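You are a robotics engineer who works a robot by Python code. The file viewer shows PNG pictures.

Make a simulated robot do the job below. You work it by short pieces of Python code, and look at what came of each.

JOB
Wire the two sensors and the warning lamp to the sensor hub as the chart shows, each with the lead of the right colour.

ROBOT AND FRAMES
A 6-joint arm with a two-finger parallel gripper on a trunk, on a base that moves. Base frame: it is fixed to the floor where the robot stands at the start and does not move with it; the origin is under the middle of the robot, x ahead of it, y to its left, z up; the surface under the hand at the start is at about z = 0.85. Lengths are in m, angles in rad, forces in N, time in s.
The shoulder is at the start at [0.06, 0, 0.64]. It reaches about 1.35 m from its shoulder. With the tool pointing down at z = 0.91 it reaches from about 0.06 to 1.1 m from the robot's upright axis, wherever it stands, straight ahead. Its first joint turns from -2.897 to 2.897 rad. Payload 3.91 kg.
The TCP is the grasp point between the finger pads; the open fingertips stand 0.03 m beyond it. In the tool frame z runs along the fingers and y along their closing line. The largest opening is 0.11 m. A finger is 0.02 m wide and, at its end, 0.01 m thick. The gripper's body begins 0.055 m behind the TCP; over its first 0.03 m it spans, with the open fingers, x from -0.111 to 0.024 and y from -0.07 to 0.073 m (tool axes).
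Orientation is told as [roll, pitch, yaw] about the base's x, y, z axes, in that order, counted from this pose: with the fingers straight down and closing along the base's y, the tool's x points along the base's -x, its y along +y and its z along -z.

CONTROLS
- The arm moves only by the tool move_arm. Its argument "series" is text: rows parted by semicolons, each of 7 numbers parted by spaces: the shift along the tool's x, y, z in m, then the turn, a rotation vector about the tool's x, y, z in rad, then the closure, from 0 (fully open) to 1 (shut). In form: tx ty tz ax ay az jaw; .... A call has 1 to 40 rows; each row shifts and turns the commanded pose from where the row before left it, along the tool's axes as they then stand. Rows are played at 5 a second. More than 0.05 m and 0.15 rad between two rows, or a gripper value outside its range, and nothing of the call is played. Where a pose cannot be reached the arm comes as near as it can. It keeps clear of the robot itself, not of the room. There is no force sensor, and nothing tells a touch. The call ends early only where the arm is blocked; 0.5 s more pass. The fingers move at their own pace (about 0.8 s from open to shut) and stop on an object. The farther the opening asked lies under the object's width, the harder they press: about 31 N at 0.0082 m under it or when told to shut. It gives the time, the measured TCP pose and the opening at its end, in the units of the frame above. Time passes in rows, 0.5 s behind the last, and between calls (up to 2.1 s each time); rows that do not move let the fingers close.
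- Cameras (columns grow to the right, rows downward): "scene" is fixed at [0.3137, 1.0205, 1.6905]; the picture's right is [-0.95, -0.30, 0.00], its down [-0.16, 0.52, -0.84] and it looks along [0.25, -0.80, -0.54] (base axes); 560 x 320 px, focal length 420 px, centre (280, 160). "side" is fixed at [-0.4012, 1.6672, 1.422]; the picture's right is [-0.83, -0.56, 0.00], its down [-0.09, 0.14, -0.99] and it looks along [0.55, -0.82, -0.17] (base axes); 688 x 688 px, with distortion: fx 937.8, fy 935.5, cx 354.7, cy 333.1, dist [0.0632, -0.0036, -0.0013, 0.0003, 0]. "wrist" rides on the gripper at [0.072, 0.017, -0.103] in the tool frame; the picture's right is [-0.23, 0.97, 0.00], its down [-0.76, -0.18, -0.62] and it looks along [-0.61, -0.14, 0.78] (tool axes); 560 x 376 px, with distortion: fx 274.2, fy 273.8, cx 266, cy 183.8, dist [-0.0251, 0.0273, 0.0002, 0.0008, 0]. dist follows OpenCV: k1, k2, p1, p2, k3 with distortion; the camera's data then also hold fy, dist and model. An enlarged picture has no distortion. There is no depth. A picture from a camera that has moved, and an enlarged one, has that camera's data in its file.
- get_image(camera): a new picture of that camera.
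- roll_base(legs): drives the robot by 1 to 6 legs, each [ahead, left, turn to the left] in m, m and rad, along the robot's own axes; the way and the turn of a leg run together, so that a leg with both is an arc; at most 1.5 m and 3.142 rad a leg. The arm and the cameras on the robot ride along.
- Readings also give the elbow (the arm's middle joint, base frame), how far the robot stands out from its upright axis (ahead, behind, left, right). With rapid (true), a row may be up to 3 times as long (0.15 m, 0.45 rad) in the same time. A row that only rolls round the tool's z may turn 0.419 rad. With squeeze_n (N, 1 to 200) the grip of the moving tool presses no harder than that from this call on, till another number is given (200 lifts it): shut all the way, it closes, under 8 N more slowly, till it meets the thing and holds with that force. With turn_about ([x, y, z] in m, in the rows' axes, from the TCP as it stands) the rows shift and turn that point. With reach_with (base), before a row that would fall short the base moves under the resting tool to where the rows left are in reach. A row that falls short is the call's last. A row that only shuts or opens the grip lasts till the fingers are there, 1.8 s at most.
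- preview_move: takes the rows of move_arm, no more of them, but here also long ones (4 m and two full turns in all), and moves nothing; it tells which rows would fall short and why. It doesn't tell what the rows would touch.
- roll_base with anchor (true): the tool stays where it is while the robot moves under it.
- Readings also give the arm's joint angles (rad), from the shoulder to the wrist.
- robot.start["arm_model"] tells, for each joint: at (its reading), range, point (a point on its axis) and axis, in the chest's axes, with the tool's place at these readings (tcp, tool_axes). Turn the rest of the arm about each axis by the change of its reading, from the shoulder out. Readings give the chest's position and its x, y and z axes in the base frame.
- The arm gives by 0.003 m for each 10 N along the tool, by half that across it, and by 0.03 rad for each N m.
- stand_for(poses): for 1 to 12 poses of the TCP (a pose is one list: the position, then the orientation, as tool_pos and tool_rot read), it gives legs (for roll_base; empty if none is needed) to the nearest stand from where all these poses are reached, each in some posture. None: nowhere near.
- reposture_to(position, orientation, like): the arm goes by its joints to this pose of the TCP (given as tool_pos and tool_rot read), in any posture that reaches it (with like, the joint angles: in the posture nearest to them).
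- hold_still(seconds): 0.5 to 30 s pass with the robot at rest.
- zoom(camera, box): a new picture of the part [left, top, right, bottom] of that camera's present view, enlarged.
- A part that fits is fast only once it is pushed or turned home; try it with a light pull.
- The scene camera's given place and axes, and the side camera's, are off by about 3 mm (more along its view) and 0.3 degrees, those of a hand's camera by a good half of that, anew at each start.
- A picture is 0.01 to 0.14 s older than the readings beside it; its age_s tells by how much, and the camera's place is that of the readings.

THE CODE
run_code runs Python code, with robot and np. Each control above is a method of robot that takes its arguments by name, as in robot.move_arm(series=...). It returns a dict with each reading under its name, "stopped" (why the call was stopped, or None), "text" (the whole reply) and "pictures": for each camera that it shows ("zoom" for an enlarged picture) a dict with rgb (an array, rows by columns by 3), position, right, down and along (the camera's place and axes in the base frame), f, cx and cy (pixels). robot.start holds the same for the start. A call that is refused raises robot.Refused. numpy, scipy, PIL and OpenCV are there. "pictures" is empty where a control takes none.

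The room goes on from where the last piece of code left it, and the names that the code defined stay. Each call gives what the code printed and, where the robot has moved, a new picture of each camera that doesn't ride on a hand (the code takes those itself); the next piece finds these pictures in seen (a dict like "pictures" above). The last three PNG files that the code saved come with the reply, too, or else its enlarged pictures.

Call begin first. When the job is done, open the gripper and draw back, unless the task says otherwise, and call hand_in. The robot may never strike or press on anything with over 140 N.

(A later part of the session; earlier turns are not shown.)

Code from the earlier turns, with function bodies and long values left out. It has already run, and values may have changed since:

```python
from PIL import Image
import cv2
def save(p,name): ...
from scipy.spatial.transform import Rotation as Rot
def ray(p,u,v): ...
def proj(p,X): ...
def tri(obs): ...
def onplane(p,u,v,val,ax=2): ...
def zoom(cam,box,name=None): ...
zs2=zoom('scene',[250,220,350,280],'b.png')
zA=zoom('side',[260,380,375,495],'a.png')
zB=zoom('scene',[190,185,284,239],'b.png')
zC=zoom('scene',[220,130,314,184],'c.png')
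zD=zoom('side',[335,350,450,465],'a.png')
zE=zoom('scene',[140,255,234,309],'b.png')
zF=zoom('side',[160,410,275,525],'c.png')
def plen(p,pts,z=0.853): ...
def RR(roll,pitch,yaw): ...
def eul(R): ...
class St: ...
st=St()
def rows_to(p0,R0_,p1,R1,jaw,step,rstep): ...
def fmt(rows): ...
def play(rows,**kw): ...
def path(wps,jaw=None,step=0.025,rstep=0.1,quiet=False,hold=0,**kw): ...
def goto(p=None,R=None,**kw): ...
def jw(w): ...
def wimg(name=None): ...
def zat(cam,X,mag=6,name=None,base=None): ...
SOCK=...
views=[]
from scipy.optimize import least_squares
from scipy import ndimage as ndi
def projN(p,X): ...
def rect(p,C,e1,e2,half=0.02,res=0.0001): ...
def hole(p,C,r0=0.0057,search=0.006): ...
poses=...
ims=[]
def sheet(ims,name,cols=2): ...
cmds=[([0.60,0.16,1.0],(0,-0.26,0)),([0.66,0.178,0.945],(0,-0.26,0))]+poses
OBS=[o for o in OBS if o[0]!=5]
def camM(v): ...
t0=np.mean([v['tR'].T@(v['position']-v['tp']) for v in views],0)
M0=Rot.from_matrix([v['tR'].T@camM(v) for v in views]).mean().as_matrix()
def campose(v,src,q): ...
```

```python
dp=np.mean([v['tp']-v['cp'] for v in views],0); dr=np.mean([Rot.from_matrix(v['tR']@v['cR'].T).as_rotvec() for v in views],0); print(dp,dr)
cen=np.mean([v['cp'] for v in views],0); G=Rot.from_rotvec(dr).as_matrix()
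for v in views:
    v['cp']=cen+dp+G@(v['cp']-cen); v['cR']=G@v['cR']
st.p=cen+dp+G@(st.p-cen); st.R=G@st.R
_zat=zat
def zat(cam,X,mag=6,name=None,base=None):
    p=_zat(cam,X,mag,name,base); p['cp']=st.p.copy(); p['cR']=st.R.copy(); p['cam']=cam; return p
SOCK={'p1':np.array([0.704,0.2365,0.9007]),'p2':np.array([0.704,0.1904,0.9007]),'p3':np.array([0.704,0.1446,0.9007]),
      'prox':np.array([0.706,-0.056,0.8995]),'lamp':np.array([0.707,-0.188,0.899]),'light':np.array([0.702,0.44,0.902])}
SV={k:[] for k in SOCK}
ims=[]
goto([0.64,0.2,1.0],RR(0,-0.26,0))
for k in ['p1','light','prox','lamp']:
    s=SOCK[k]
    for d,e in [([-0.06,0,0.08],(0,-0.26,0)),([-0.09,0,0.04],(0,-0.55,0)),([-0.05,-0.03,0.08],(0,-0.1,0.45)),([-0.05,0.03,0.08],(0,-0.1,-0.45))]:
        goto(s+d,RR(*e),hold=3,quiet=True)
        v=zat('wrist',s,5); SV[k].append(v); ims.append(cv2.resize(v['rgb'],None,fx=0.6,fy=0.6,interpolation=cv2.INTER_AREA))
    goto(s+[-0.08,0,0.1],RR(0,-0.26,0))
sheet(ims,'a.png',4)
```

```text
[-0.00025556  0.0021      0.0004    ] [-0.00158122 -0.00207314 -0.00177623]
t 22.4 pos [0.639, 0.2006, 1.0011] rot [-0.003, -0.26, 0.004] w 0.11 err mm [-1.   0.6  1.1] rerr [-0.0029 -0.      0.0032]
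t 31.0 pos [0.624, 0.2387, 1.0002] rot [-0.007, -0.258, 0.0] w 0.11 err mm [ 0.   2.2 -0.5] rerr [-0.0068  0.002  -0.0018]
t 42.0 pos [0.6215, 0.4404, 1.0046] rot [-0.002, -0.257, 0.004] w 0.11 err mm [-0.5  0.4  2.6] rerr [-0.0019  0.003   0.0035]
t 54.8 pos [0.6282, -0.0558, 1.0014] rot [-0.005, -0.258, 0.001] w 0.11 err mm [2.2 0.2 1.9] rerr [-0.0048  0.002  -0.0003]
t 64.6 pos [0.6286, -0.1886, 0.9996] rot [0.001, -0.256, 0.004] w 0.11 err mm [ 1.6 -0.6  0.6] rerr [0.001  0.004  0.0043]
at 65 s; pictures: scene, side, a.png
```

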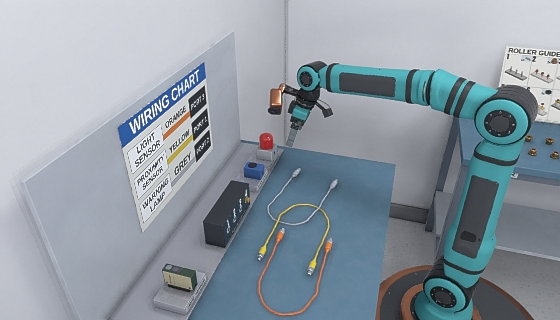

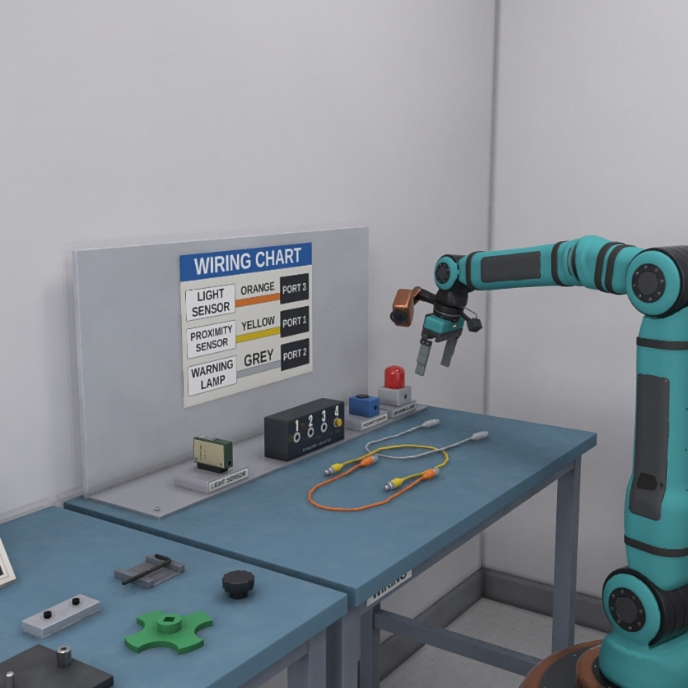

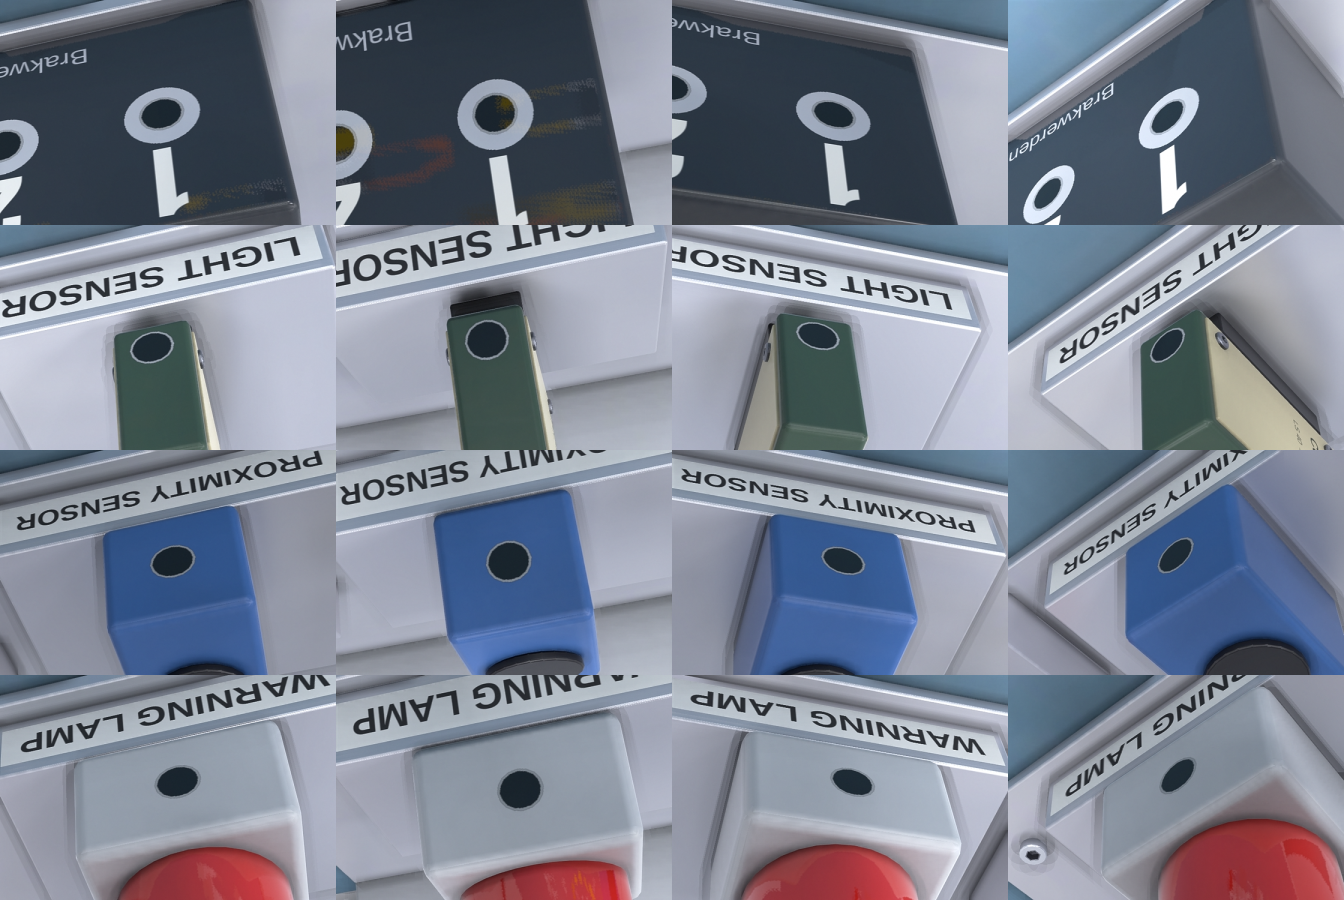

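```python
ALL=[(views[i],k,uv) for i,k,uv in OBS]
for k in ['p1','light','prox','lamp']:
    for v in SV[k]:
        X,R_,res_,uv=hole(v,SOCK[k],search=0.009); print(k,X.round(4),round(R_,5),round(res_,3),uv.round(1))
        if res_<0.15: ALL.append((v,k,uv))
keys=list(SOCK)
def campose(v,src,q):
    if src=='cam': P,M=v['position'],camM(v)
    elif src=='read': P,M=v['tp']+v['tR']@t0,v['tR']@M0
    elif src=='cmd': P,M=v['cp']+v['cR']@t0,v['cR']@M0
    else:
        P=(v['position']+v['cp']+v['cR']@t0)/2; M=Rot.from_matrix([camM(v),v['cR']@M0]).mean().as_matrix()
    P=P+M@q[:3]; M=M@Rot.from_rotvec(q[3:6]).as_matrix()
    o=dict(v); o.update(position=P,right=M[:,0],down=M[:,1],along=M[:,2]); return o
FIT={}
for src in ['cam','read','cmd','mix']:
    def res(q):
        r=[]
        for v,k,uv in ALL:
            c=campose(v,src,q); j=6+3*keys.index(k); X=q[j:j+3]
            r+=list((proj(c,X)-uv)/c['f']*np.linalg.norm(X-c['position'])*1000)
        return np.r_[r,q[:3]/0.002*0.4,q[3:6]/0.003*0.4]
    f=least_squares(res,np.r_[np.zeros(6),np.concatenate([SOCK[k] for k in keys])]); FIT[src]=f.x
    print(src,f.x[:6].round(4),'rms',np.sqrt(np.mean(f.fun[:-6]**2)).round(3)); print(dict(zip(keys,f.x[6:].reshape(-1,3).round(4).tolist())))
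```

```text
p1 [0.704  0.2346 0.9003] 0.00545 0.026 [268.5 189. ]
p1 [0.704  0.2339 0.9003] 0.00547 0.03 [264.4 188.5]
p1 [0.704  0.2346 0.9017] 0.00543 0.033 [269.2 190.2]
p1 [0.704  0.2334 0.8999] 0.00545 0.043 [265.1 194.3]
light [0.702  0.4353 0.9043] 0.00537 0.027 [252.7 203.4]
light [0.702  0.4352 0.9015] 0.0054 0.027 [250.9 190.7]
light [0.702  0.4336 0.9027] 0.00538 0.032 [242.7 184.2]
light [0.702  0.4368 0.9026] 0.00537 0.027 [264.9 199.8]
prox [ 0.706  -0.0547  0.8991] 0.00549 0.027 [287.3 184.9]
prox [ 0.706  -0.0547  0.8992] 0.00555 0.029 [287.3 184.8]
prox [ 0.706  -0.055   0.8982] 0.00551 0.026 [285.1 183.8]
prox [ 0.706  -0.0562  0.8958] 0.00561 0.027 [278.5 175. ]
lamp [ 0.707  -0.1853  0.8972] 0.00555 0.025 [295.4 177.2]
lamp [ 0.707  -0.1838  0.9004] 0.00554 0.028 [306.6 190.5]
lamp [ 0.707  -0.1841  0.8953] 0.00559 0.026 [300.5 177.9]
lamp [ 0.707  -0.1873  0.894 ] 0.00566 0.026 [282.2 167.1]
cam [ 0.0006  0.0005 -0.0008 -0.0013  0.0042  0.003 ] rms 0.447
{'p1': [0.7039, 0.2359, 0.9021], 'p2': [0.7042, 0.1896, 0.9013], 'p3': [0.7044, 0.1438, 0.9011], 'prox': [0.705, -0.0533, 0.9007], 'lamp': [0.7034, -0.1831, 0.9024], 'light': [0.7049, 0.4364, 0.9012]}
read [ 0.0026 -0.0022 -0.0013  0.0006 -0.0018 -0.0022] rms 0.534
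{'p1': [0.7024, 0.2368, 0.8991], 'p2': [0.7027, 0.1909, 0.8981], 'p3': [0.7028, 0.1448, 0.8983], 'prox': [0.7038, -0.0525, 0.8973], 'lamp': [0.7041, -0.1824, 0.8968], 'light': [0.7033, 0.4382, 0.8974]}
cmd [ 0.0021  0.0009 -0.0011  0.0024  0.0019 -0.0014] rms 0.354
{'p1': [0.7039, 0.2365, 0.9009], 'p2': [0.7037, 0.1907, 0.901], 'p3': [0.7039, 0.1449, 0.901], 'prox': [0.7031, -0.0534, 0.9004], 'lamp': [0.7023, -0.1829, 0.9008], 'light': [0.7038, 0.4377, 0.9003]}
mix [ 0.0014  0.0007 -0.001   0.0006  0.0031  0.0008] rms 0.326
{'p1': [0.7039, 0.2362, 0.9015], 'p2': [0.7039, 0.1902, 0.9012], 'p3': [0.7041, 0.1444, 0.901], 'prox': [0.7041, -0.0533, 0.9006], 'lamp': [0.7028, -0.183, 0.9016], 'light': [0.7043, 0.4371, 0.9008]}
at 65 s; pictures: none, as the robot has not moved
```

```python
Q=FIT['mix'][:6]
for k,X in zip(keys,FIT['mix'][6:].reshape(-1,3)): SOCK[k]=np.array([0.7039,X[1],0.9011])
def W(v): return campose(v,'mix',Q)
# refine fixed cameras
fixobs={'side':[(zA,'p1'),(zA,'p2'),(zA,'p3'),(zD,'prox'),(zD,'lamp'),(zF,'light')],'scene':[(zB,'p1'),(zB,'p2'),(zB,'p3'),(zC,'prox'),(zC,'lamp'),(zE,'light')]}
px={'side':[(220,343),(303,312),(382,282),(243,345),(421,277),(413,317)],'scene':[(230,262),(267,200),(303,141),(255,250),(325,132),(331,177)]}
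QF={}
def adj(v,q):
    P,M=v['position'],camM(v); P=P+M@q[:3]; M=M@Rot.from_rotvec(q[3:6]).as_matrix()
    o=dict(v); o.update(position=P,right=M[:,0],down=M[:,1],along=M[:,2]); return o
for cam in fixobs:
    def res(q):
        r=[]
        for (v,k),uv in zip(fixobs[cam],px[cam]):
            c=adj(v,q); r+=list((proj(c,SOCK[k])-uv)/c['f']*np.linalg.norm(SOCK[k]-c['position'])*1000)
        return np.r_[r,q[:3]/np.array([0.003,0.003,0.006])*0.4,q[3:]/0.005*0.4]
    f=least_squares(res,np.zeros(6)); QF[cam]=f.x; print(cam,f.x.round(4),f.fun.round(1))
def C(v,cam=None):
    cam=cam or v['cam']
    return W(v) if cam=='wrist' else adj(v,QF[cam])
c2=C(zs2,'scene')
for n,a,b in [('Y near tip',(61,213),(93,135)),('Y far tip',(328,290),(360,207)),('O near',(190,46),(159,116)),('O far',(443,99),(422,174))]:
    print(n,onplane(c2,*a,0.859),onplane(c2,*b,0.859))
goto([0.6,0.0,1.0],RR(0,-0.26,0),quiet=True)
goto([0.572,0.17,0.93],RR(0,-0.26,-np.pi/2),hold=3)
o1=zat('wrist',[0.572,0.175,0.859],3,'a.png')
goto([0.572,0.17,0.93],RR(0,0,-np.pi/2+1.2),hold=3)
o2=zat('wrist',[0.572,0.175,0.859],3,'b.png')
goto([0.572,0.17,0.93],RR(0,0,-np.pi/2-1.0),hold=3)
o3=zat('wrist',[0.572,0.175,0.859],3,'c.png')
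```

```text
side [-0.0003  0.0003 -0.0009 -0.0001 -0.0014 -0.0009] [ 0.1  0.  -0.  -0.  -0.  -0.   0.  -0.1 -0.   0.1 -0.   0.1 -0.   0.
 -0.1 -0.  -0.1 -0.1]
scene [-0.0011  0.0013 -0.0015 -0.0041  0.003   0.0043] [ 0.1  0.4  0.3  0.1 -0.2  0.2 -0.1 -0.2  0.1 -0.  -0.2 -0.3 -0.1  0.2
 -0.1 -0.3  0.2  0.3]
Y near tip [0.6008 0.2812 0.859 ] [0.603 0.225 0.859]
Y far tip [0.4615 0.291  0.859 ] [0.4589 0.234  0.859 ]
O near [0.5741 0.1454 0.859 ] [0.5743 0.2017 0.859 ]
O far [0.4342 0.146  0.859 ] [0.4338 0.2028 0.859 ]
t 71.1 pos [0.5728, 0.1709, 0.9322] rot [-0.002, -0.262, -1.569] w 0.11 err mm [0.8 0.9 2.2] rerr [-0.002   0.0019  0.0013]
t 74.3 pos [0.5728, 0.1707, 0.9326] rot [0.0, 0.003, -0.371] w 0.11 err mm [0.8 0.7 2.6] rerr [ 0.0011  0.0028 -0.0002]
t 79.4 pos [0.5723, 0.1708, 0.9326] rot [0.001, -0.002, -2.569] w 0.11 err mm [0.3 0.8 2.6] rerr [-0.0019  0.0011  0.0018]
at 79 s; pictures: scene, side, a.png, b.png, c.png
```

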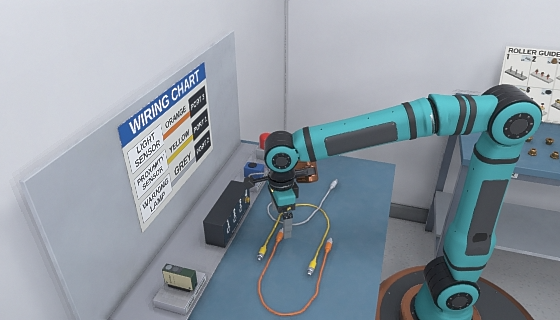

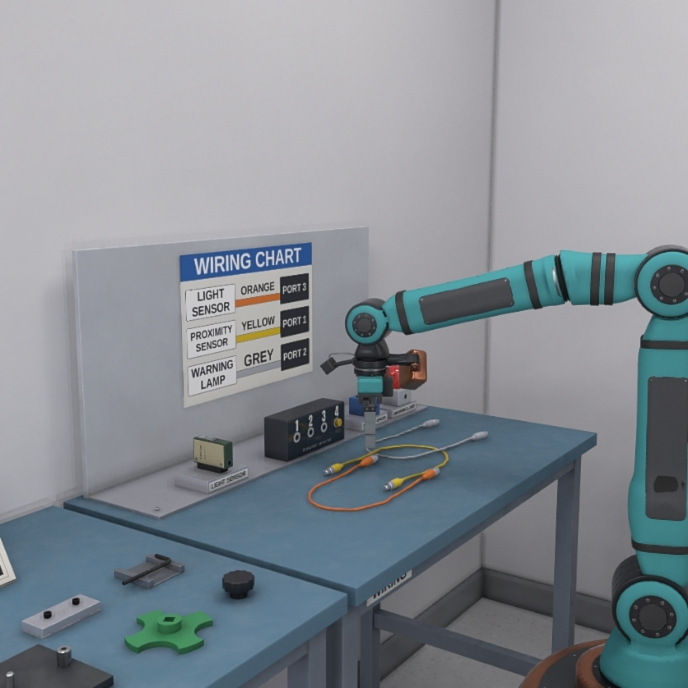

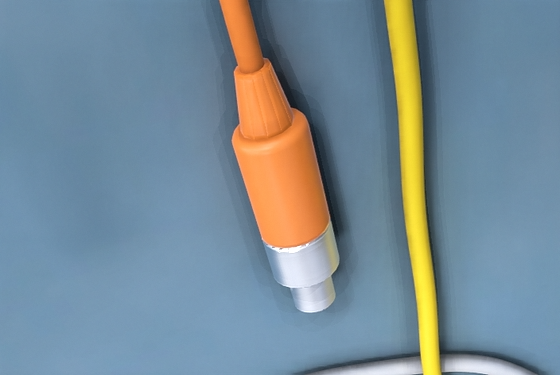

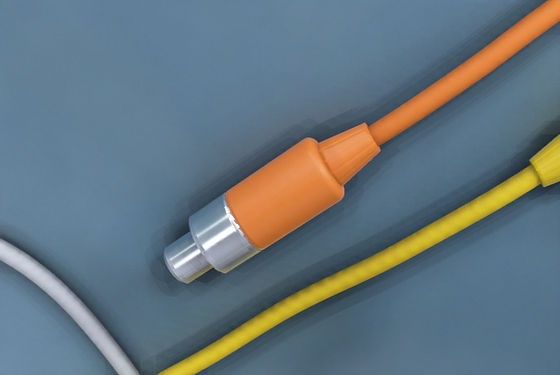

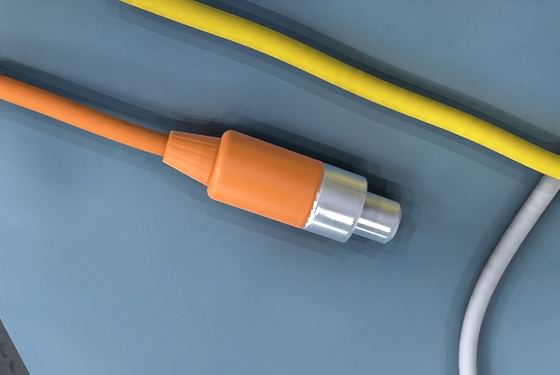

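```python
a,b,c=W(o1),W(o2),W(o3)
tail,e=tri([(b,373,137),(c,167,146)]);print(tail,e)
tip,e=tri([(b,176,266),(c,394,223)]);print(tip,e,np.linalg.norm(tip-tail))
PROF=[(0,0.0043),(0.001,0.005),(0.010,0.005),(0.010,0.008),(0.0205,0.008),(0.0205,0.0085),(0.0455,0.0085),(0.0455,0.006),(0.057,0.0038)]
def frame(d):
    d=d/np.linalg.norm(d); e1=np.cross([0,0,1],d); e1/=np.linalg.norm(e1); return d,e1,np.cross(d,e1)
def overlay(c,tip,d,col=(255,0,255),im=None,sc=2):
    im=cv2.resize(c['rgb'],None,fx=sc,fy=sc,interpolation=cv2.INTER_CUBIC) if im is None else im
    d,e1,e2=frame(d); th=np.linspace(0,2*np.pi,40)
    for s,r in PROF:
        P=tip-s*d+r*(np.outer(np.cos(th),e1)+np.outer(np.sin(th),e2))
        uv=(projN(c,P)+0.5)*sc-0.5
        cv2.polylines(im,[np.round(uv*16).astype(np.int32)],False,col,1,cv2.LINE_AA,4)
    return im
sheet([overlay(x,tip,tip-tail)[60:700,250:850] for x in (a,b,c)],'a.png',3)
```

```text
[0.5737 0.1997 0.8598] [0.0001, 0.0001]
[0.5738 0.1459 0.8594] [0.0001, 0.0001] 0.05380157990245266
at 79 s; pictures: a.png
```

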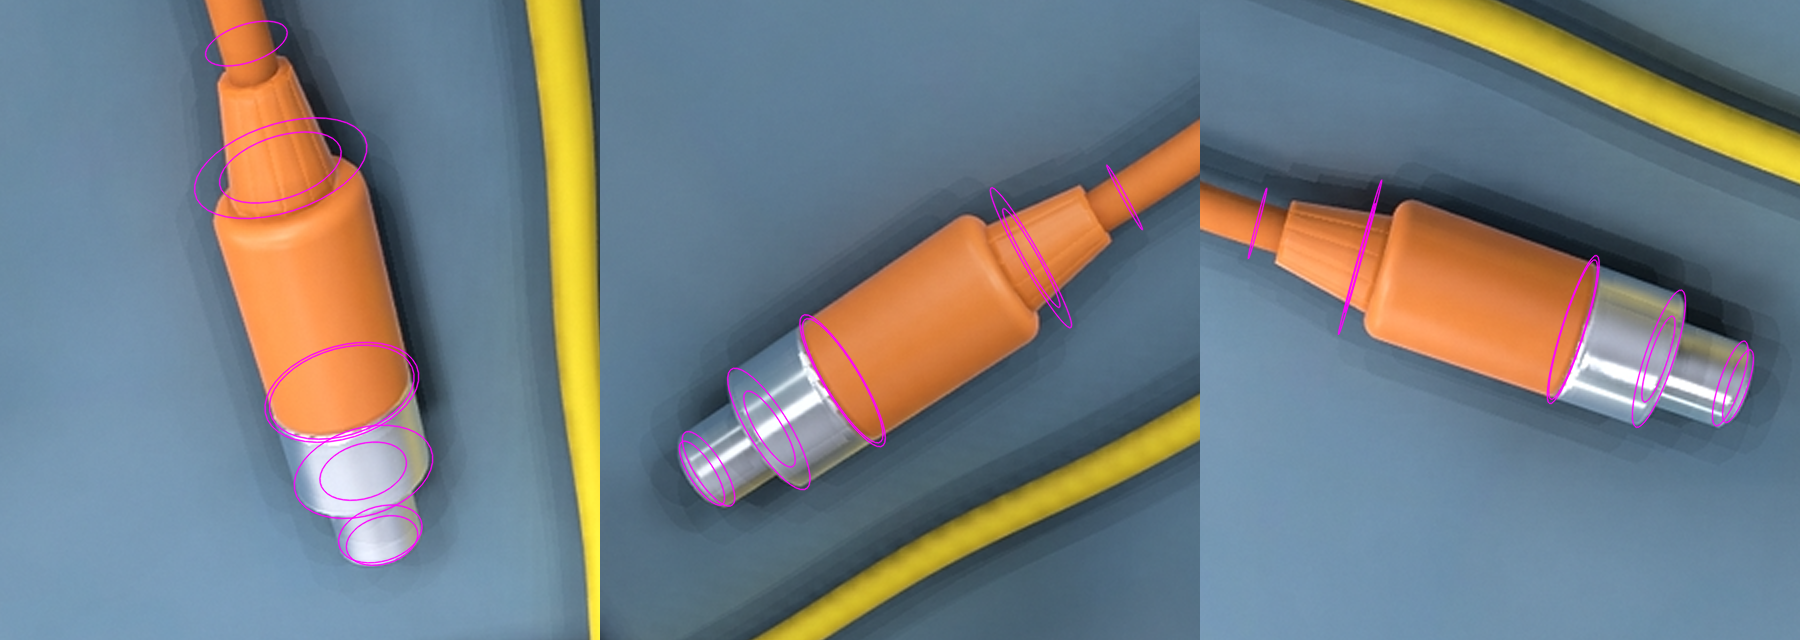

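```python
PROF=[(0,0.0043),(0.001,0.005),(0.010,0.005),(0.010,0.008),(0.0205,0.008),(0.042,0.008),(0.043,0.0055),(0.054,0.0035)]
def dif(v):
    return ((v['tp']-v['cp'])*1000).round(1),((v['position']-camM(v)@M0.T@t0-v['cp'])*1000).round(1),(Rot.from_matrix(v['tR']@v['cR'].T).as_rotvec()*1000).round(1),(Rot.from_matrix(camM(v)@(v['cR']@M0).T).as_rotvec()*1000).round(1)
for v in views+sum([SV[k] for k in ['p1','light','prox','lamp']],[])+[o1,o2,o3]:
    print(v['cp'].round(3),*dif(v))
for x in [(a,b),(a,c),(b,c)]: pass
for src in ['cam','cmd','read']:
    b_,c_=campose(o2,src,FIT[src][:6]),campose(o3,src,FIT[src][:6])
    print(src,tri([(b_,373,137),(c_,167,146)]),tri([(b_,176,266),(c_,394,223)]))
```

```text
[0.6   0.162 1.   ] [ 0.4 -0.  -0.7] [-0.4 -0.2 -0.7] [0.6 0.1 0.5] [-0.3  1.3  1.3]
[0.66  0.18  0.945] [-0.  -0.6 -0.1] [0.4 0.5 0.3] [-0.4  1.1  0.3] [ 0.5 -0.4  0.9]
[0.65  0.152 0.915] [-0.3 -0.6  0.6] [0.2 0.2 0.1] [0.6 0.1 0.5] [1.5 0.7 1. ]
[0.6   0.152 0.93 ] [-0.6  0.8 -0.9] [ 0.5  0.1 -0.1] [1.6 1.1 0.8] [ 2.3  0.5 -0.4]
[0.66  0.122 0.98 ] [ 0.1  2.1 -0.6] [-0.7 -0.7  1.3] [-2.4  1.  -1.2] [-2.6  1.2 -1. ]
[0.66  0.202 0.98 ] [-0.5 -0.2  1. ] [ 0.1 -0.7  0.2] [ 0.1 -0.6  2.8] [-0.8 -0.9  3.1]
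[0.68  0.152 1.02 ] [ 1.5 -0.   0. ] [ 0.  -0.4 -0.5] [-1.4  0.1 -2.8] [ 0.2  0.2 -3. ]
[0.64  0.152 0.97 ] [-0.7 -1.   0.3] [ 0.5 -0.6  1.5] [ 1.6  0.1 -2.2] [-0.1  0.1 -3.2]
[0.64  0.152 0.97 ] [ 0.2 -0.4  0.4] [ 0.3  0.  -0.8] [-0.4 -2.9  1.4] [-0.6 -2.3  0.8]
[0.644 0.236 0.981] [ 0.3 -0.2  0.5] [-0.3  0.1  0.4] [-1.  -0.   3.7] [-1.8 -1.7  4.7]
[0.614 0.236 0.941] [ 1.1 -0.3  1.1] [ 0.8 -0.1  0.5] [-0.  7.  2.] [1.3 4.5 1.2]
[0.654 0.206 0.981] [-0.1  0.5  0.4] [-0.3  0.3  1.3] [0.9 0.4 4.1] [ 2.  -0.8  3.2]
[0.654 0.266 0.981] [0.4 0.2 0.1] [ 1.1 -0.2  0.2] [-2.7  3.5 -2.4] [-3.9  2.2  0. ]
[0.642 0.44  0.982] [-0.6  1.3  0.5] [-0.  -0.2  2.7] [-6.8  2.  -2.8] [-4.2  0.4 -0.5]
[0.612 0.44  0.942] [-0.9 -0.2  0.8] [-0.4 -0.6  1.5] [2.6 4.  6.6] [0.5 2.8 4.2]
[0.652 0.41  0.982] [0.4 0.5 1.9] [-0.6 -0.8  1.5] [2.3 2.2 0.3] [0.4 2.6 1. ]
[0.652 0.47  0.982] [-0.1  0.3  1.2] [0.9 0.5 1.6] [0.9 1.8 1. ] [-0.6  2.2  2. ]
[ 0.646 -0.056  0.979] [-0.9  1.   1.1] [1.3 1.3 1.1] [-0.  1.  2.] [ 0.1 -3.   0.3]
[ 0.616 -0.056  0.94 ] [1.6 0.4 0.5] [0.4 0.6 1.3] [1.7 4.  3. ] [1.2 2.8 1.2]
[ 0.656 -0.086  0.979] [ 0.7 -0.1  1.5] [ 1.1 -0.2  1. ] [4.9 1.3 2.5] [2.9 4.2 2. ]
[ 0.656 -0.026  0.979] [1.3 0.6 1.7] [0.8 1.7 1.1] [3.1 1.8 3.2] [4.  3.6 2.2]
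[ 0.647 -0.188  0.979] [1.4 0.6 1.3] [2.  0.2 1. ] [ 0.  5. -1.] [-0.3  3.6 -1.4]
[ 0.617 -0.188  0.939] [ 1.2 -0.2  0.3] [1.4 1.5 2.5] [-0.  5.  1.] [ 0.3  5.4 -0.5]
[ 0.657 -0.218  0.979] [ 1.5 -0.2  1. ] [-0.2 -0.6  0.5] [3.6 1.7 2.4] [ 3.2 -1.2  2.6]
[ 0.657 -0.158  0.979] [1.7 1.2 0.6] [1.5 1.1 1.2] [ 0.5 -1.3  1.1] [ 1.8 -0.4 -0. ]
[0.572 0.17  0.93 ] [0.8 0.9 2.2] [2.6 0.6 3.3] [-2.   1.9  1.3] [-3.4  1.5  3.2]
[0.572 0.17  0.93 ] [0.8 0.7 2.6] [ 1.9 -0.1  1.8] [ 1.1  2.8 -0.2] [ 0.1  2.  -0.3]
[0.572 0.17  0.93 ] [0.3 0.8 2.6] [ 1.3 -0.1  3.4] [-1.9  1.1  1.8] [-0.   4.4  2.1]
cam (array([0.574 , 0.1996, 0.8621]), [0.0005, 0.0005]) (array([0.5741, 0.1461, 0.8617]), [0.0001, 0.0001])
cmd (array([0.5733, 0.1998, 0.8574]), [0.0002, 0.0002]) (array([0.5735, 0.1456, 0.8572]), [0.0003, 0.0003])
read (array([0.5736, 0.2014, 0.8535]), [0.0, 0.0]) (array([0.5738, 0.1458, 0.8531]), [0.0001, 0.0001])
at 79 s; pictures: none, as the robot has not moved
```

```python
goto([0.572,0.17,0.95],RR(0,-0.26,-np.pi/2),hold=2)
def toolpt(x): return np.array(st.last['tool_pos'])+RR(*st.last['tool_rot'])@np.array(x)
f1=zat('wrist',toolpt([0,0.055,0.025]),6); f2=zat('wrist',toolpt([0,-0.055,0.025]),6)
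goto(jaw=jw(0.03),hold=5)
f3=zat('wrist',toolpt([0,0,0.02]),5); print(st.last['grip_width'])
def toolcam(v,q):
    P=t0+M0@q[:3]; M=M0@Rot.from_rotvec(q[3:6]).as_matrix()
    o=dict(v); o.update(position=P,right=M[:,0],down=M[:,1],along=M[:,2]); return o
def fover(v,w,q):
    c=toolcam(v,q); im=cv2.resize(v['rgb'],None,fx=1.5,fy=1.5,interpolation=cv2.INTER_CUBIC)
    for s in (1,-1):
        P=np.array([[0.01,s*w/2,0],[0.01,s*w/2,0.03],[-0.01,s*w/2,0.03],[-0.01,s*w/2,0]])
        uv=(projN(c,P)+0.5)*1.5-0.5; cv2.polylines(im,[np.round(uv*16).astype(np.int32)],False,(255,0,255),1,cv2.LINE_AA,4)
    return im
sheet([fover(f1,0.11,Q),fover(f2,0.11,Q),fover(f3,0.03,Q)],'a.png',2)
```

```text
t 82.3 pos [0.5733, 0.1716, 0.9522] rot [0.002, -0.26, -1.568] w 0.11 err mm [1.3 1.6 2.2] rerr [ 0.     -0.0019  0.0033]
t 84.3 pos [0.5735, 0.1713, 0.9526] rot [0.0, -0.26, -1.568] w 0.0295 err mm [1.5 1.3 2.6] rerr [ 0.     -0.      0.0028]
0.0295
at 84 s; pictures: scene, side, a.png
```

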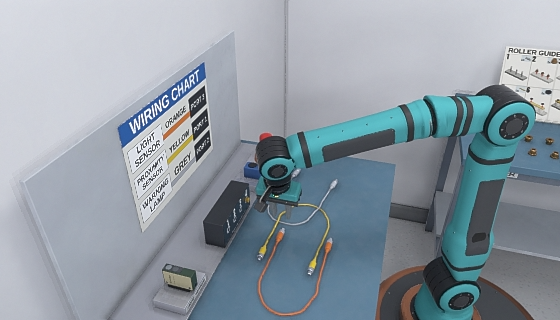

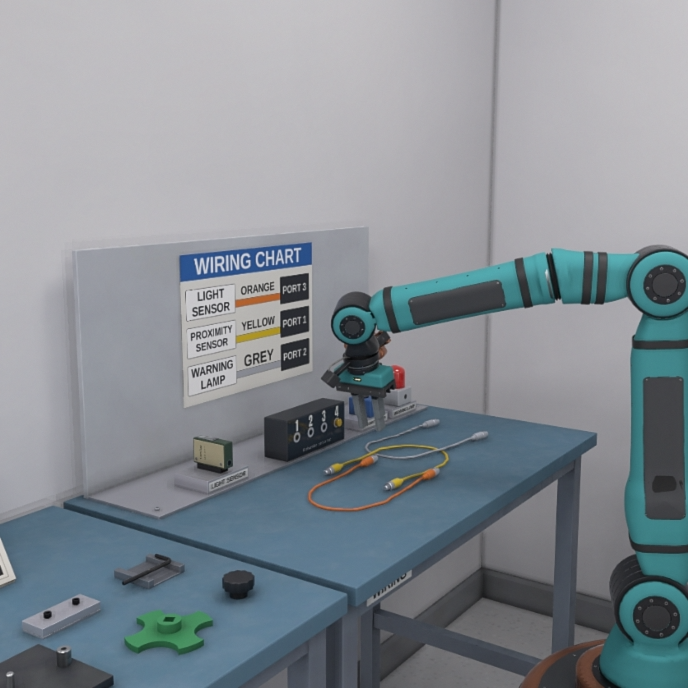

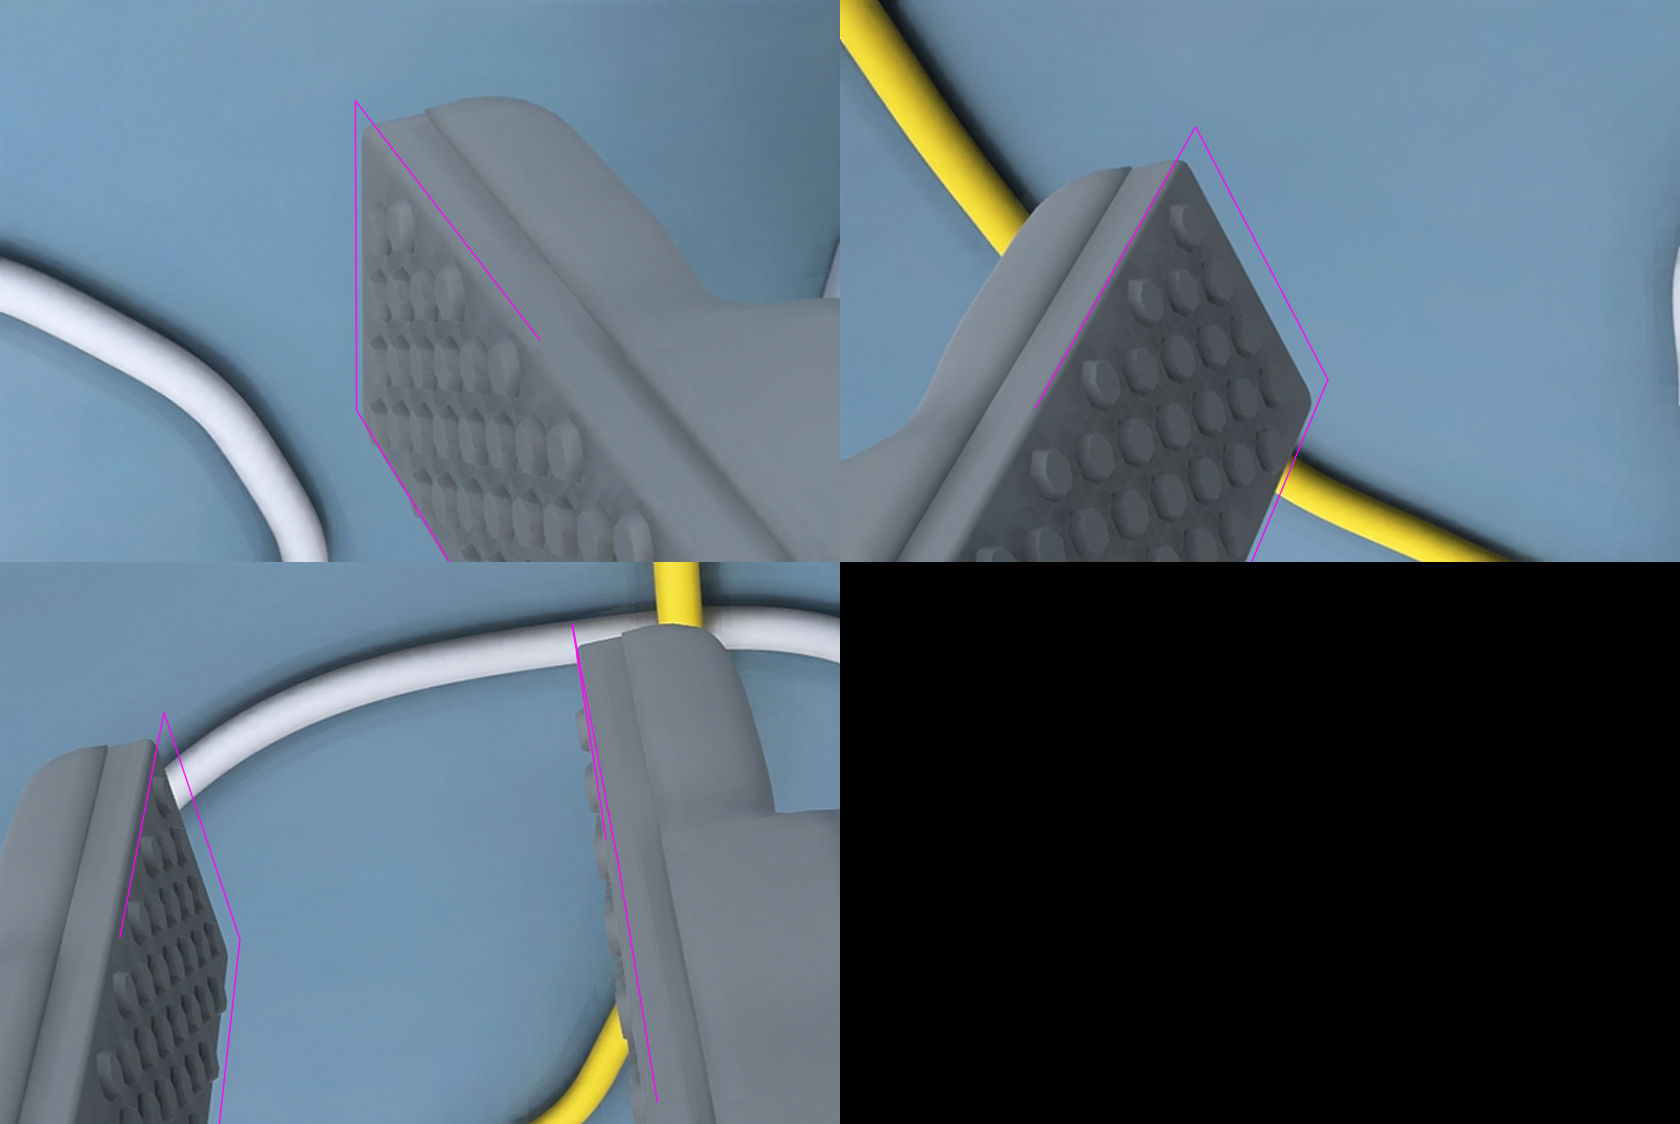

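```python
def avgpose(v):
    Rc=camM(v)@M0.T; R=Rot.from_matrix([Rc,v['tR']]).mean().as_matrix()
    P=(v['position']-Rc@t0+v['tp'])/2
    return P,R
def W(v,q=None):
    q=Q if q is None else q
    P,R=avgpose(v); P=P+R@t0; M=R@M0; P=P+M@q[:3]; M=M@Rot.from_rotvec(q[3:6]).as_matrix()
    o=dict(v); o.update(position=P,right=M[:,0],down=M[:,1],along=M[:,2]); return o
PO=[(o2,0,(373,137)),(o3,0,(167,146)),(o2,1,(176,266)),(o3,1,(394,223)),(o1,0,(252,66))]
def res(q):
    r=[]
    for v,k,uv in ALL:
        c=W(v,q); j=6+3*keys.index(k); X=q[j:j+3]
        r+=list((proj(c,X)-uv)/c['f']*np.linalg.norm(X-c['position'])*1000)
    for v,k,uv in PO:
        c=W(v,q); X=q[24+3*k:27+3*k]; r+=list((proj(c,X)-uv)/c['f']*np.linalg.norm(X-c['position'])*1000)
    return np.r_[r,q[:3]/0.002*0.4,q[3:6]/0.003*0.4]
f=least_squares(res,np.r_[np.zeros(6),np.concatenate([SOCK[k] for k in keys]),tail,tip])
print(f.x[:6].round(4),'rms',np.sqrt(np.mean(f.fun[:-6]**2)).round(3)); print(dict(zip(keys+['tail','tip'],f.x[6:].reshape(-1,3).round(4).tolist())))
print(np.sqrt(np.diag(np.linalg.inv(f.jac.T@f.jac)))[:6]*0.4)
Q2=f.x[:6]; print('cam in tool',t0+M0@Q2[:3], t0+M0@Q[:3])
sheet([fover(f1,0.11,Q2),fover(f2,0.11,Q2),fover(f3,0.03,Q2)],'a.png',2)
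```

```text
[ 0.0017 -0.0009 -0.0011 -0.0003  0.0012  0.0006] rms 0.289
{'p1': [0.7031, 0.2364, 0.9006], 'p2': [0.7035, 0.1903, 0.8997], 'p3': [0.7036, 0.1444, 0.8996], 'prox': [0.7044, -0.0529, 0.899], 'lamp': [0.7038, -0.1827, 0.8996], 'light': [0.7041, 0.4374, 0.8993], 'tail': [0.574, 0.2005, 0.8576], 'tip': [0.574, 0.1459, 0.8574]}
[0.00046804 0.00066113 0.00093805 0.00226506 0.00217819 0.00226201]
cam in tool [ 0.07334301  0.01755056 -0.10439539] [ 0.0721471   0.01696866 -0.1053209 ]
at 84 s; pictures: a.png
```

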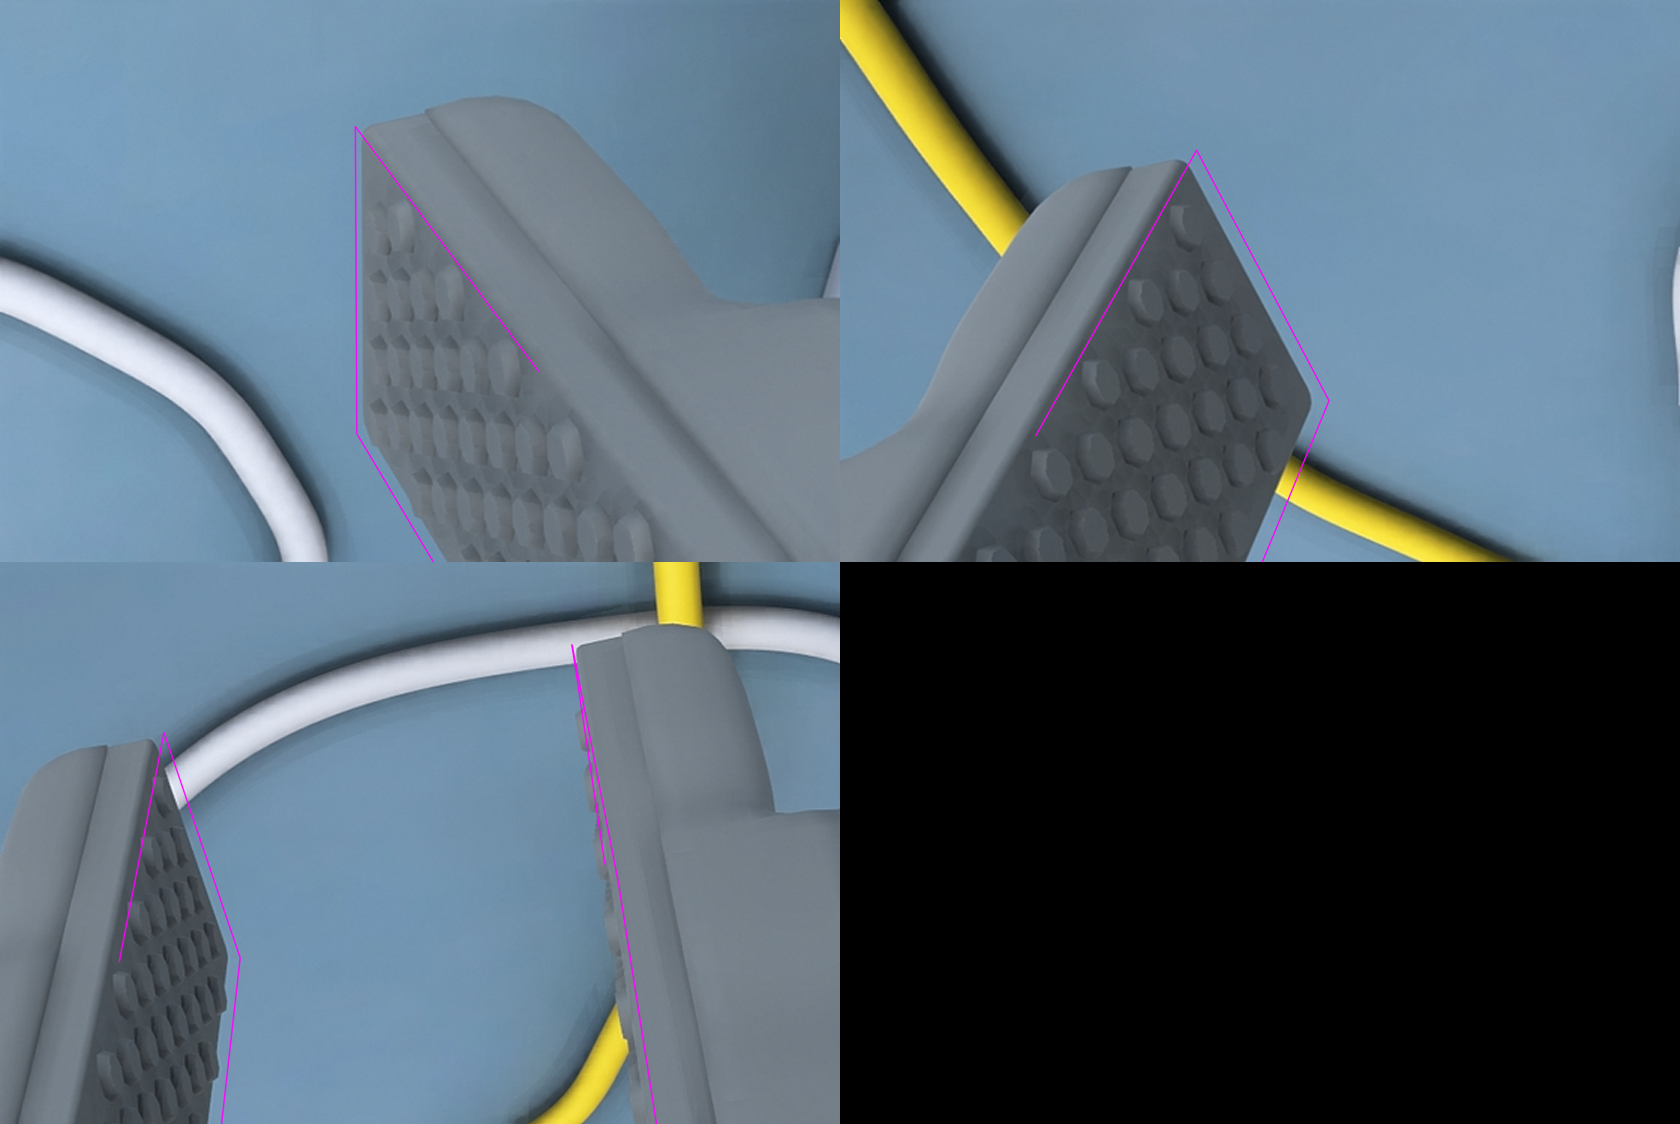

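```python
Q=Q2
for k,X in zip(keys,f.x[6:24].reshape(-1,3)): SOCK[k]=np.array([0.7038,X[1],0.8996])
for cam in fixobs:
    def res(q):
        r=[]
        for (v,k),uv in zip(fixobs[cam],px[cam]):
            c=adj(v,q); r+=list((proj(c,SOCK[k])-uv)/c['f']*np.linalg.norm(SOCK[k]-c['position'])*1000)
        return np.r_[r,q[:3]/np.array([0.003,0.003,0.006])*0.4,q[3:]/0.005*0.4]
    ff=least_squares(res,np.zeros(6)); QF[cam]=ff.x
ZP=0.8577
a=W(o1)
for uv in [(403,60),(410,130),(414,200),(424,280)]: print(onplane(a,*uv,0.8525))
def sync(pos=True,rot=True):
    v=wimg(); P,R=avgpose(v)
    if pos: st.p=P
    if rot: st.R=R
    return P,R
TILT=0.26
def grasp_pose(tip,d,tilt=TILT,s=0.031,clear=0.0012):
    d=np.array([d[0],d[1],0.]); d/=np.linalg.norm(d); yaw=np.arctan2(d[1],d[0])
    z=ZP-0.008+clear+0.03*np.cos(tilt)+0.01*np.sin(abs(tilt))
    P=np.array(tip)-d*(s+(z-ZP)*np.tan(tilt)); P[2]=z
    return P,RR(0,-tilt,yaw)
tipO1=np.array([0.574,0.1459,ZP]); dO1=np.array([0,-1.,0])
P,R=grasp_pose(tipO1,dO1); print(P)
sync(); goto(P+[0,0,0.022],R,jaw=jw(0.024),hold=3); print(sync())
v=zat('wrist',tipO1-0.025*dO1,3.5); 
Image.fromarray(overlay(W(v),tipO1,dO1)).save('a.png')
s_=zat('side',tipO1-0.025*dO1,6,'b.png')
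```

```text
[0.6018 0.1924 0.8525]
[0.6015 0.1784 0.8525]
[0.6004 0.1624 0.8525]
[0.6003 0.1405 0.8525]
[0.574      0.18348736 0.8824625 ]
t 85.7 pos [0.5724, 0.1836, 0.9033] rot [-0.004, -0.261, -1.568] w 0.0239 err mm [-1.6  0.1 -1.2] rerr [-0.001   0.0039  0.0018]
(array([0.57339557, 0.18364111, 0.90331664]), array([[-0.00359118,  0.9999887 , -0.00311634],
       [ 0.9658741 ,  0.00266153, -0.25899835],
       [-0.25898713, -0.0039401 , -0.96587274]]))
at 86 s; pictures: scene, side, a.png, b.png
```

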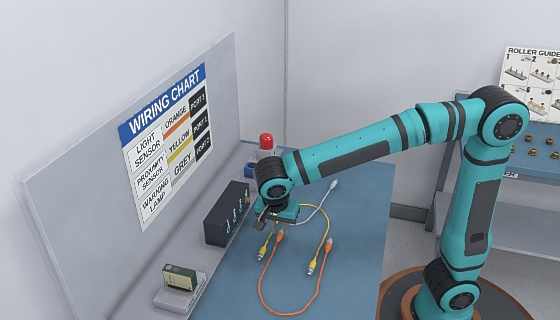

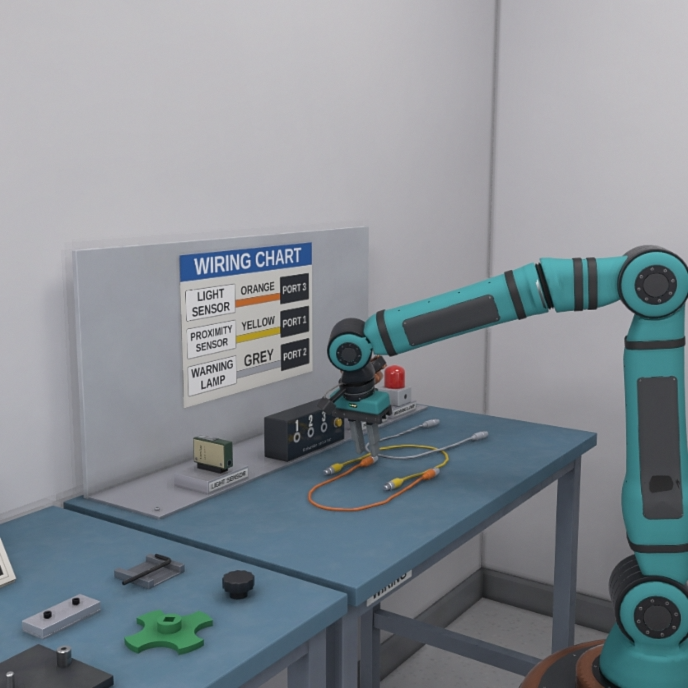

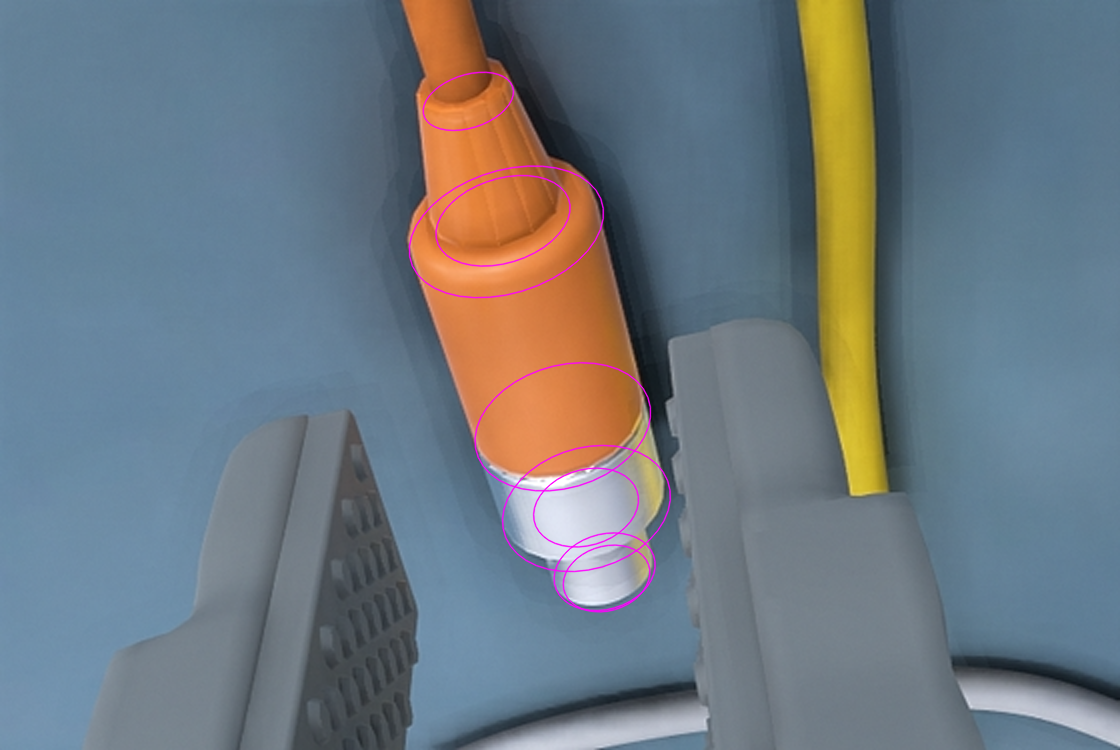

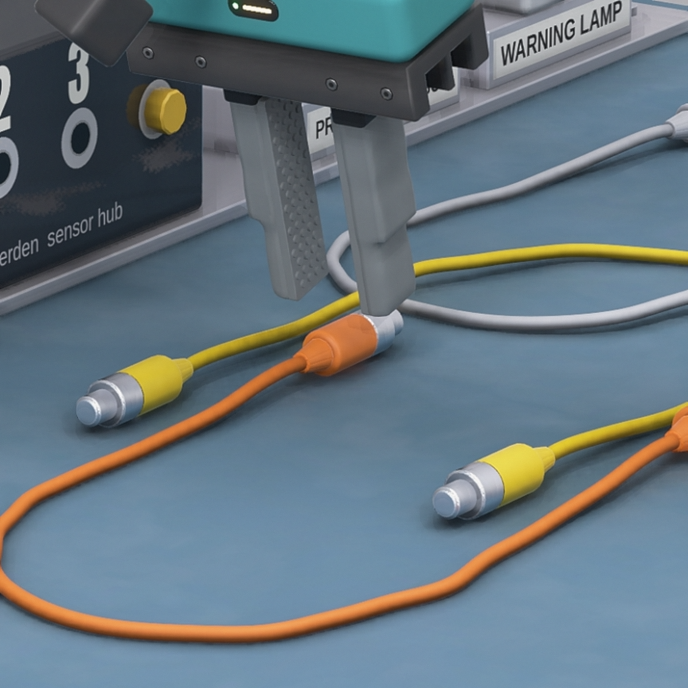

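```python
goto(P+[0,0.0005,0],R,step=0.008,hold=2); print(sync()[0])
g0=zat('wrist',tipO1-0.025*dO1,3.5)
goto(jaw=1.0,hold=4)
g1=zat('wrist',tipO1-0.025*dO1,3.5)
sheet([overlay(W(g0),tipO1,dO1,sc=1),overlay(W(g1),tipO1,dO1,sc=1)],'a.png')
s_=zat('side',tipO1-0.025*dO1,6,'b.png')
```

```text
t 86.7 pos [0.574, 0.1842, 0.8826] rot [0.005, -0.26, -1.576] w 0.0239 err mm [0.  0.2 0.1] rerr [-0.     -0.0048 -0.0039]
[0.5741695  0.18347699 0.88306238]
t 88.1 pos [0.5741, 0.1846, 0.8844] rot [0.005, -0.26, -1.576] w 0.014 err mm [-0.1  1.1  1.3] rerr [ 0.0005 -0.0011  0.0004]
at 88 s; pictures: scene, side, a.png, b.png
```

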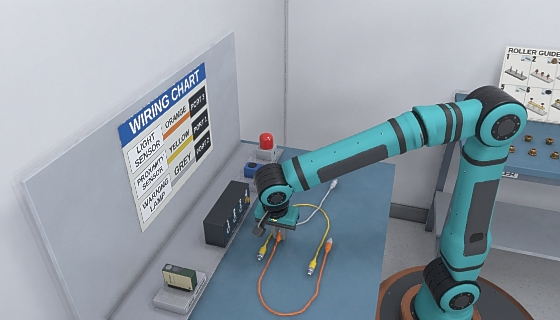

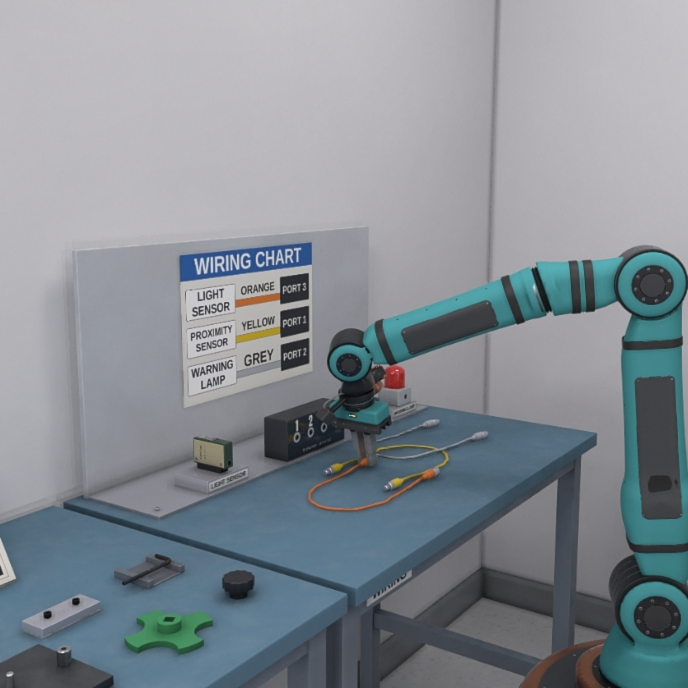

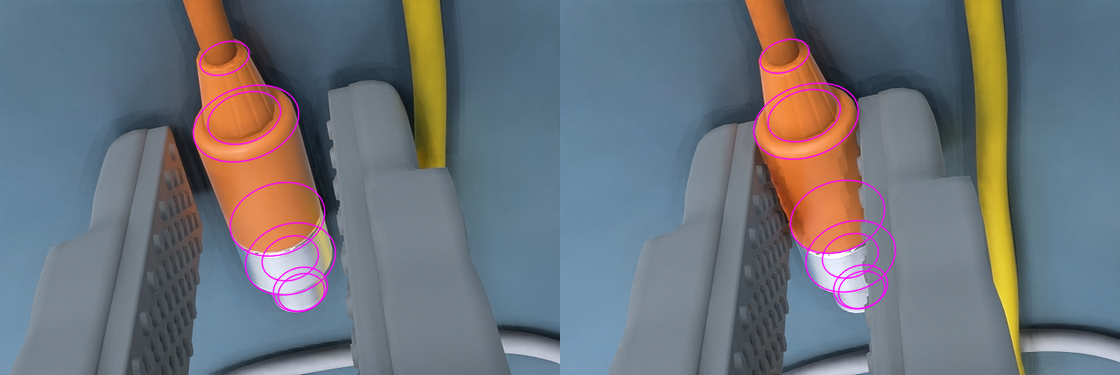

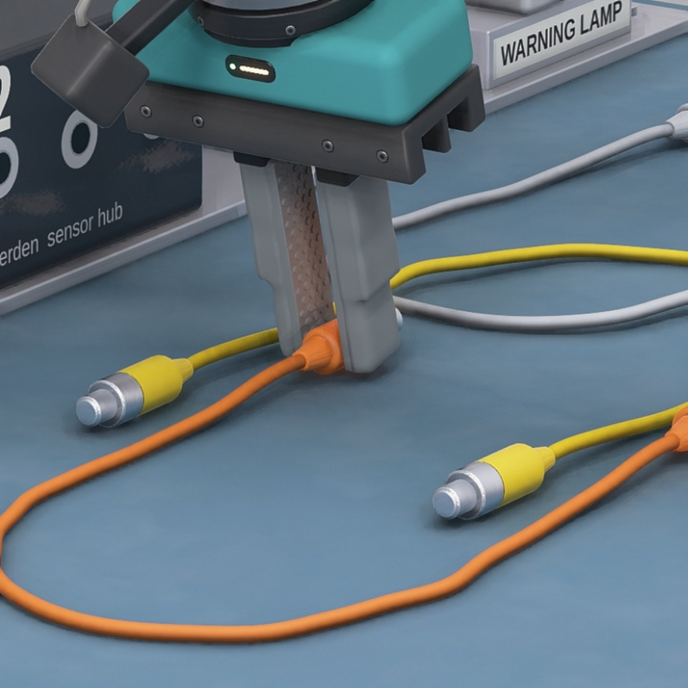

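```python
def inhand(tip,d,v):
    P_,R_=avgpose(v); return R_.T@(tip-P_),R_.T@d
HT,HD=inhand(tipO1,dO1,g0); print(HT,HD,inhand(tipO1,dO1,g1))
P0=st.p.copy()
path([(P0+[0,0.01,0.05],None),([0.60,0.24,0.98],RR(0,-TILT,-1.0)),([0.63,0.33,0.98],RR(0,-TILT,-0.4))],step=0.015,rstep=0.07)
v=wimg('a.png')
```

```text
[-0.02977722 -0.00010397  0.03418502] [-0.96624863  0.00426861  0.25757594] (array([-0.02983721, -0.00018928,  0.03541958]), array([-0.96636033,  0.00557433,  0.25713155]))
t 92.9 pos [0.6284, 0.3301, 0.9793] rot [0.005, -0.255, -0.402] w 0.014 err mm [-1.6  0.1 -0.7] rerr [ 0.0064  0.0027 -0.0007]
at 93 s; pictures: scene, side, a.png
```

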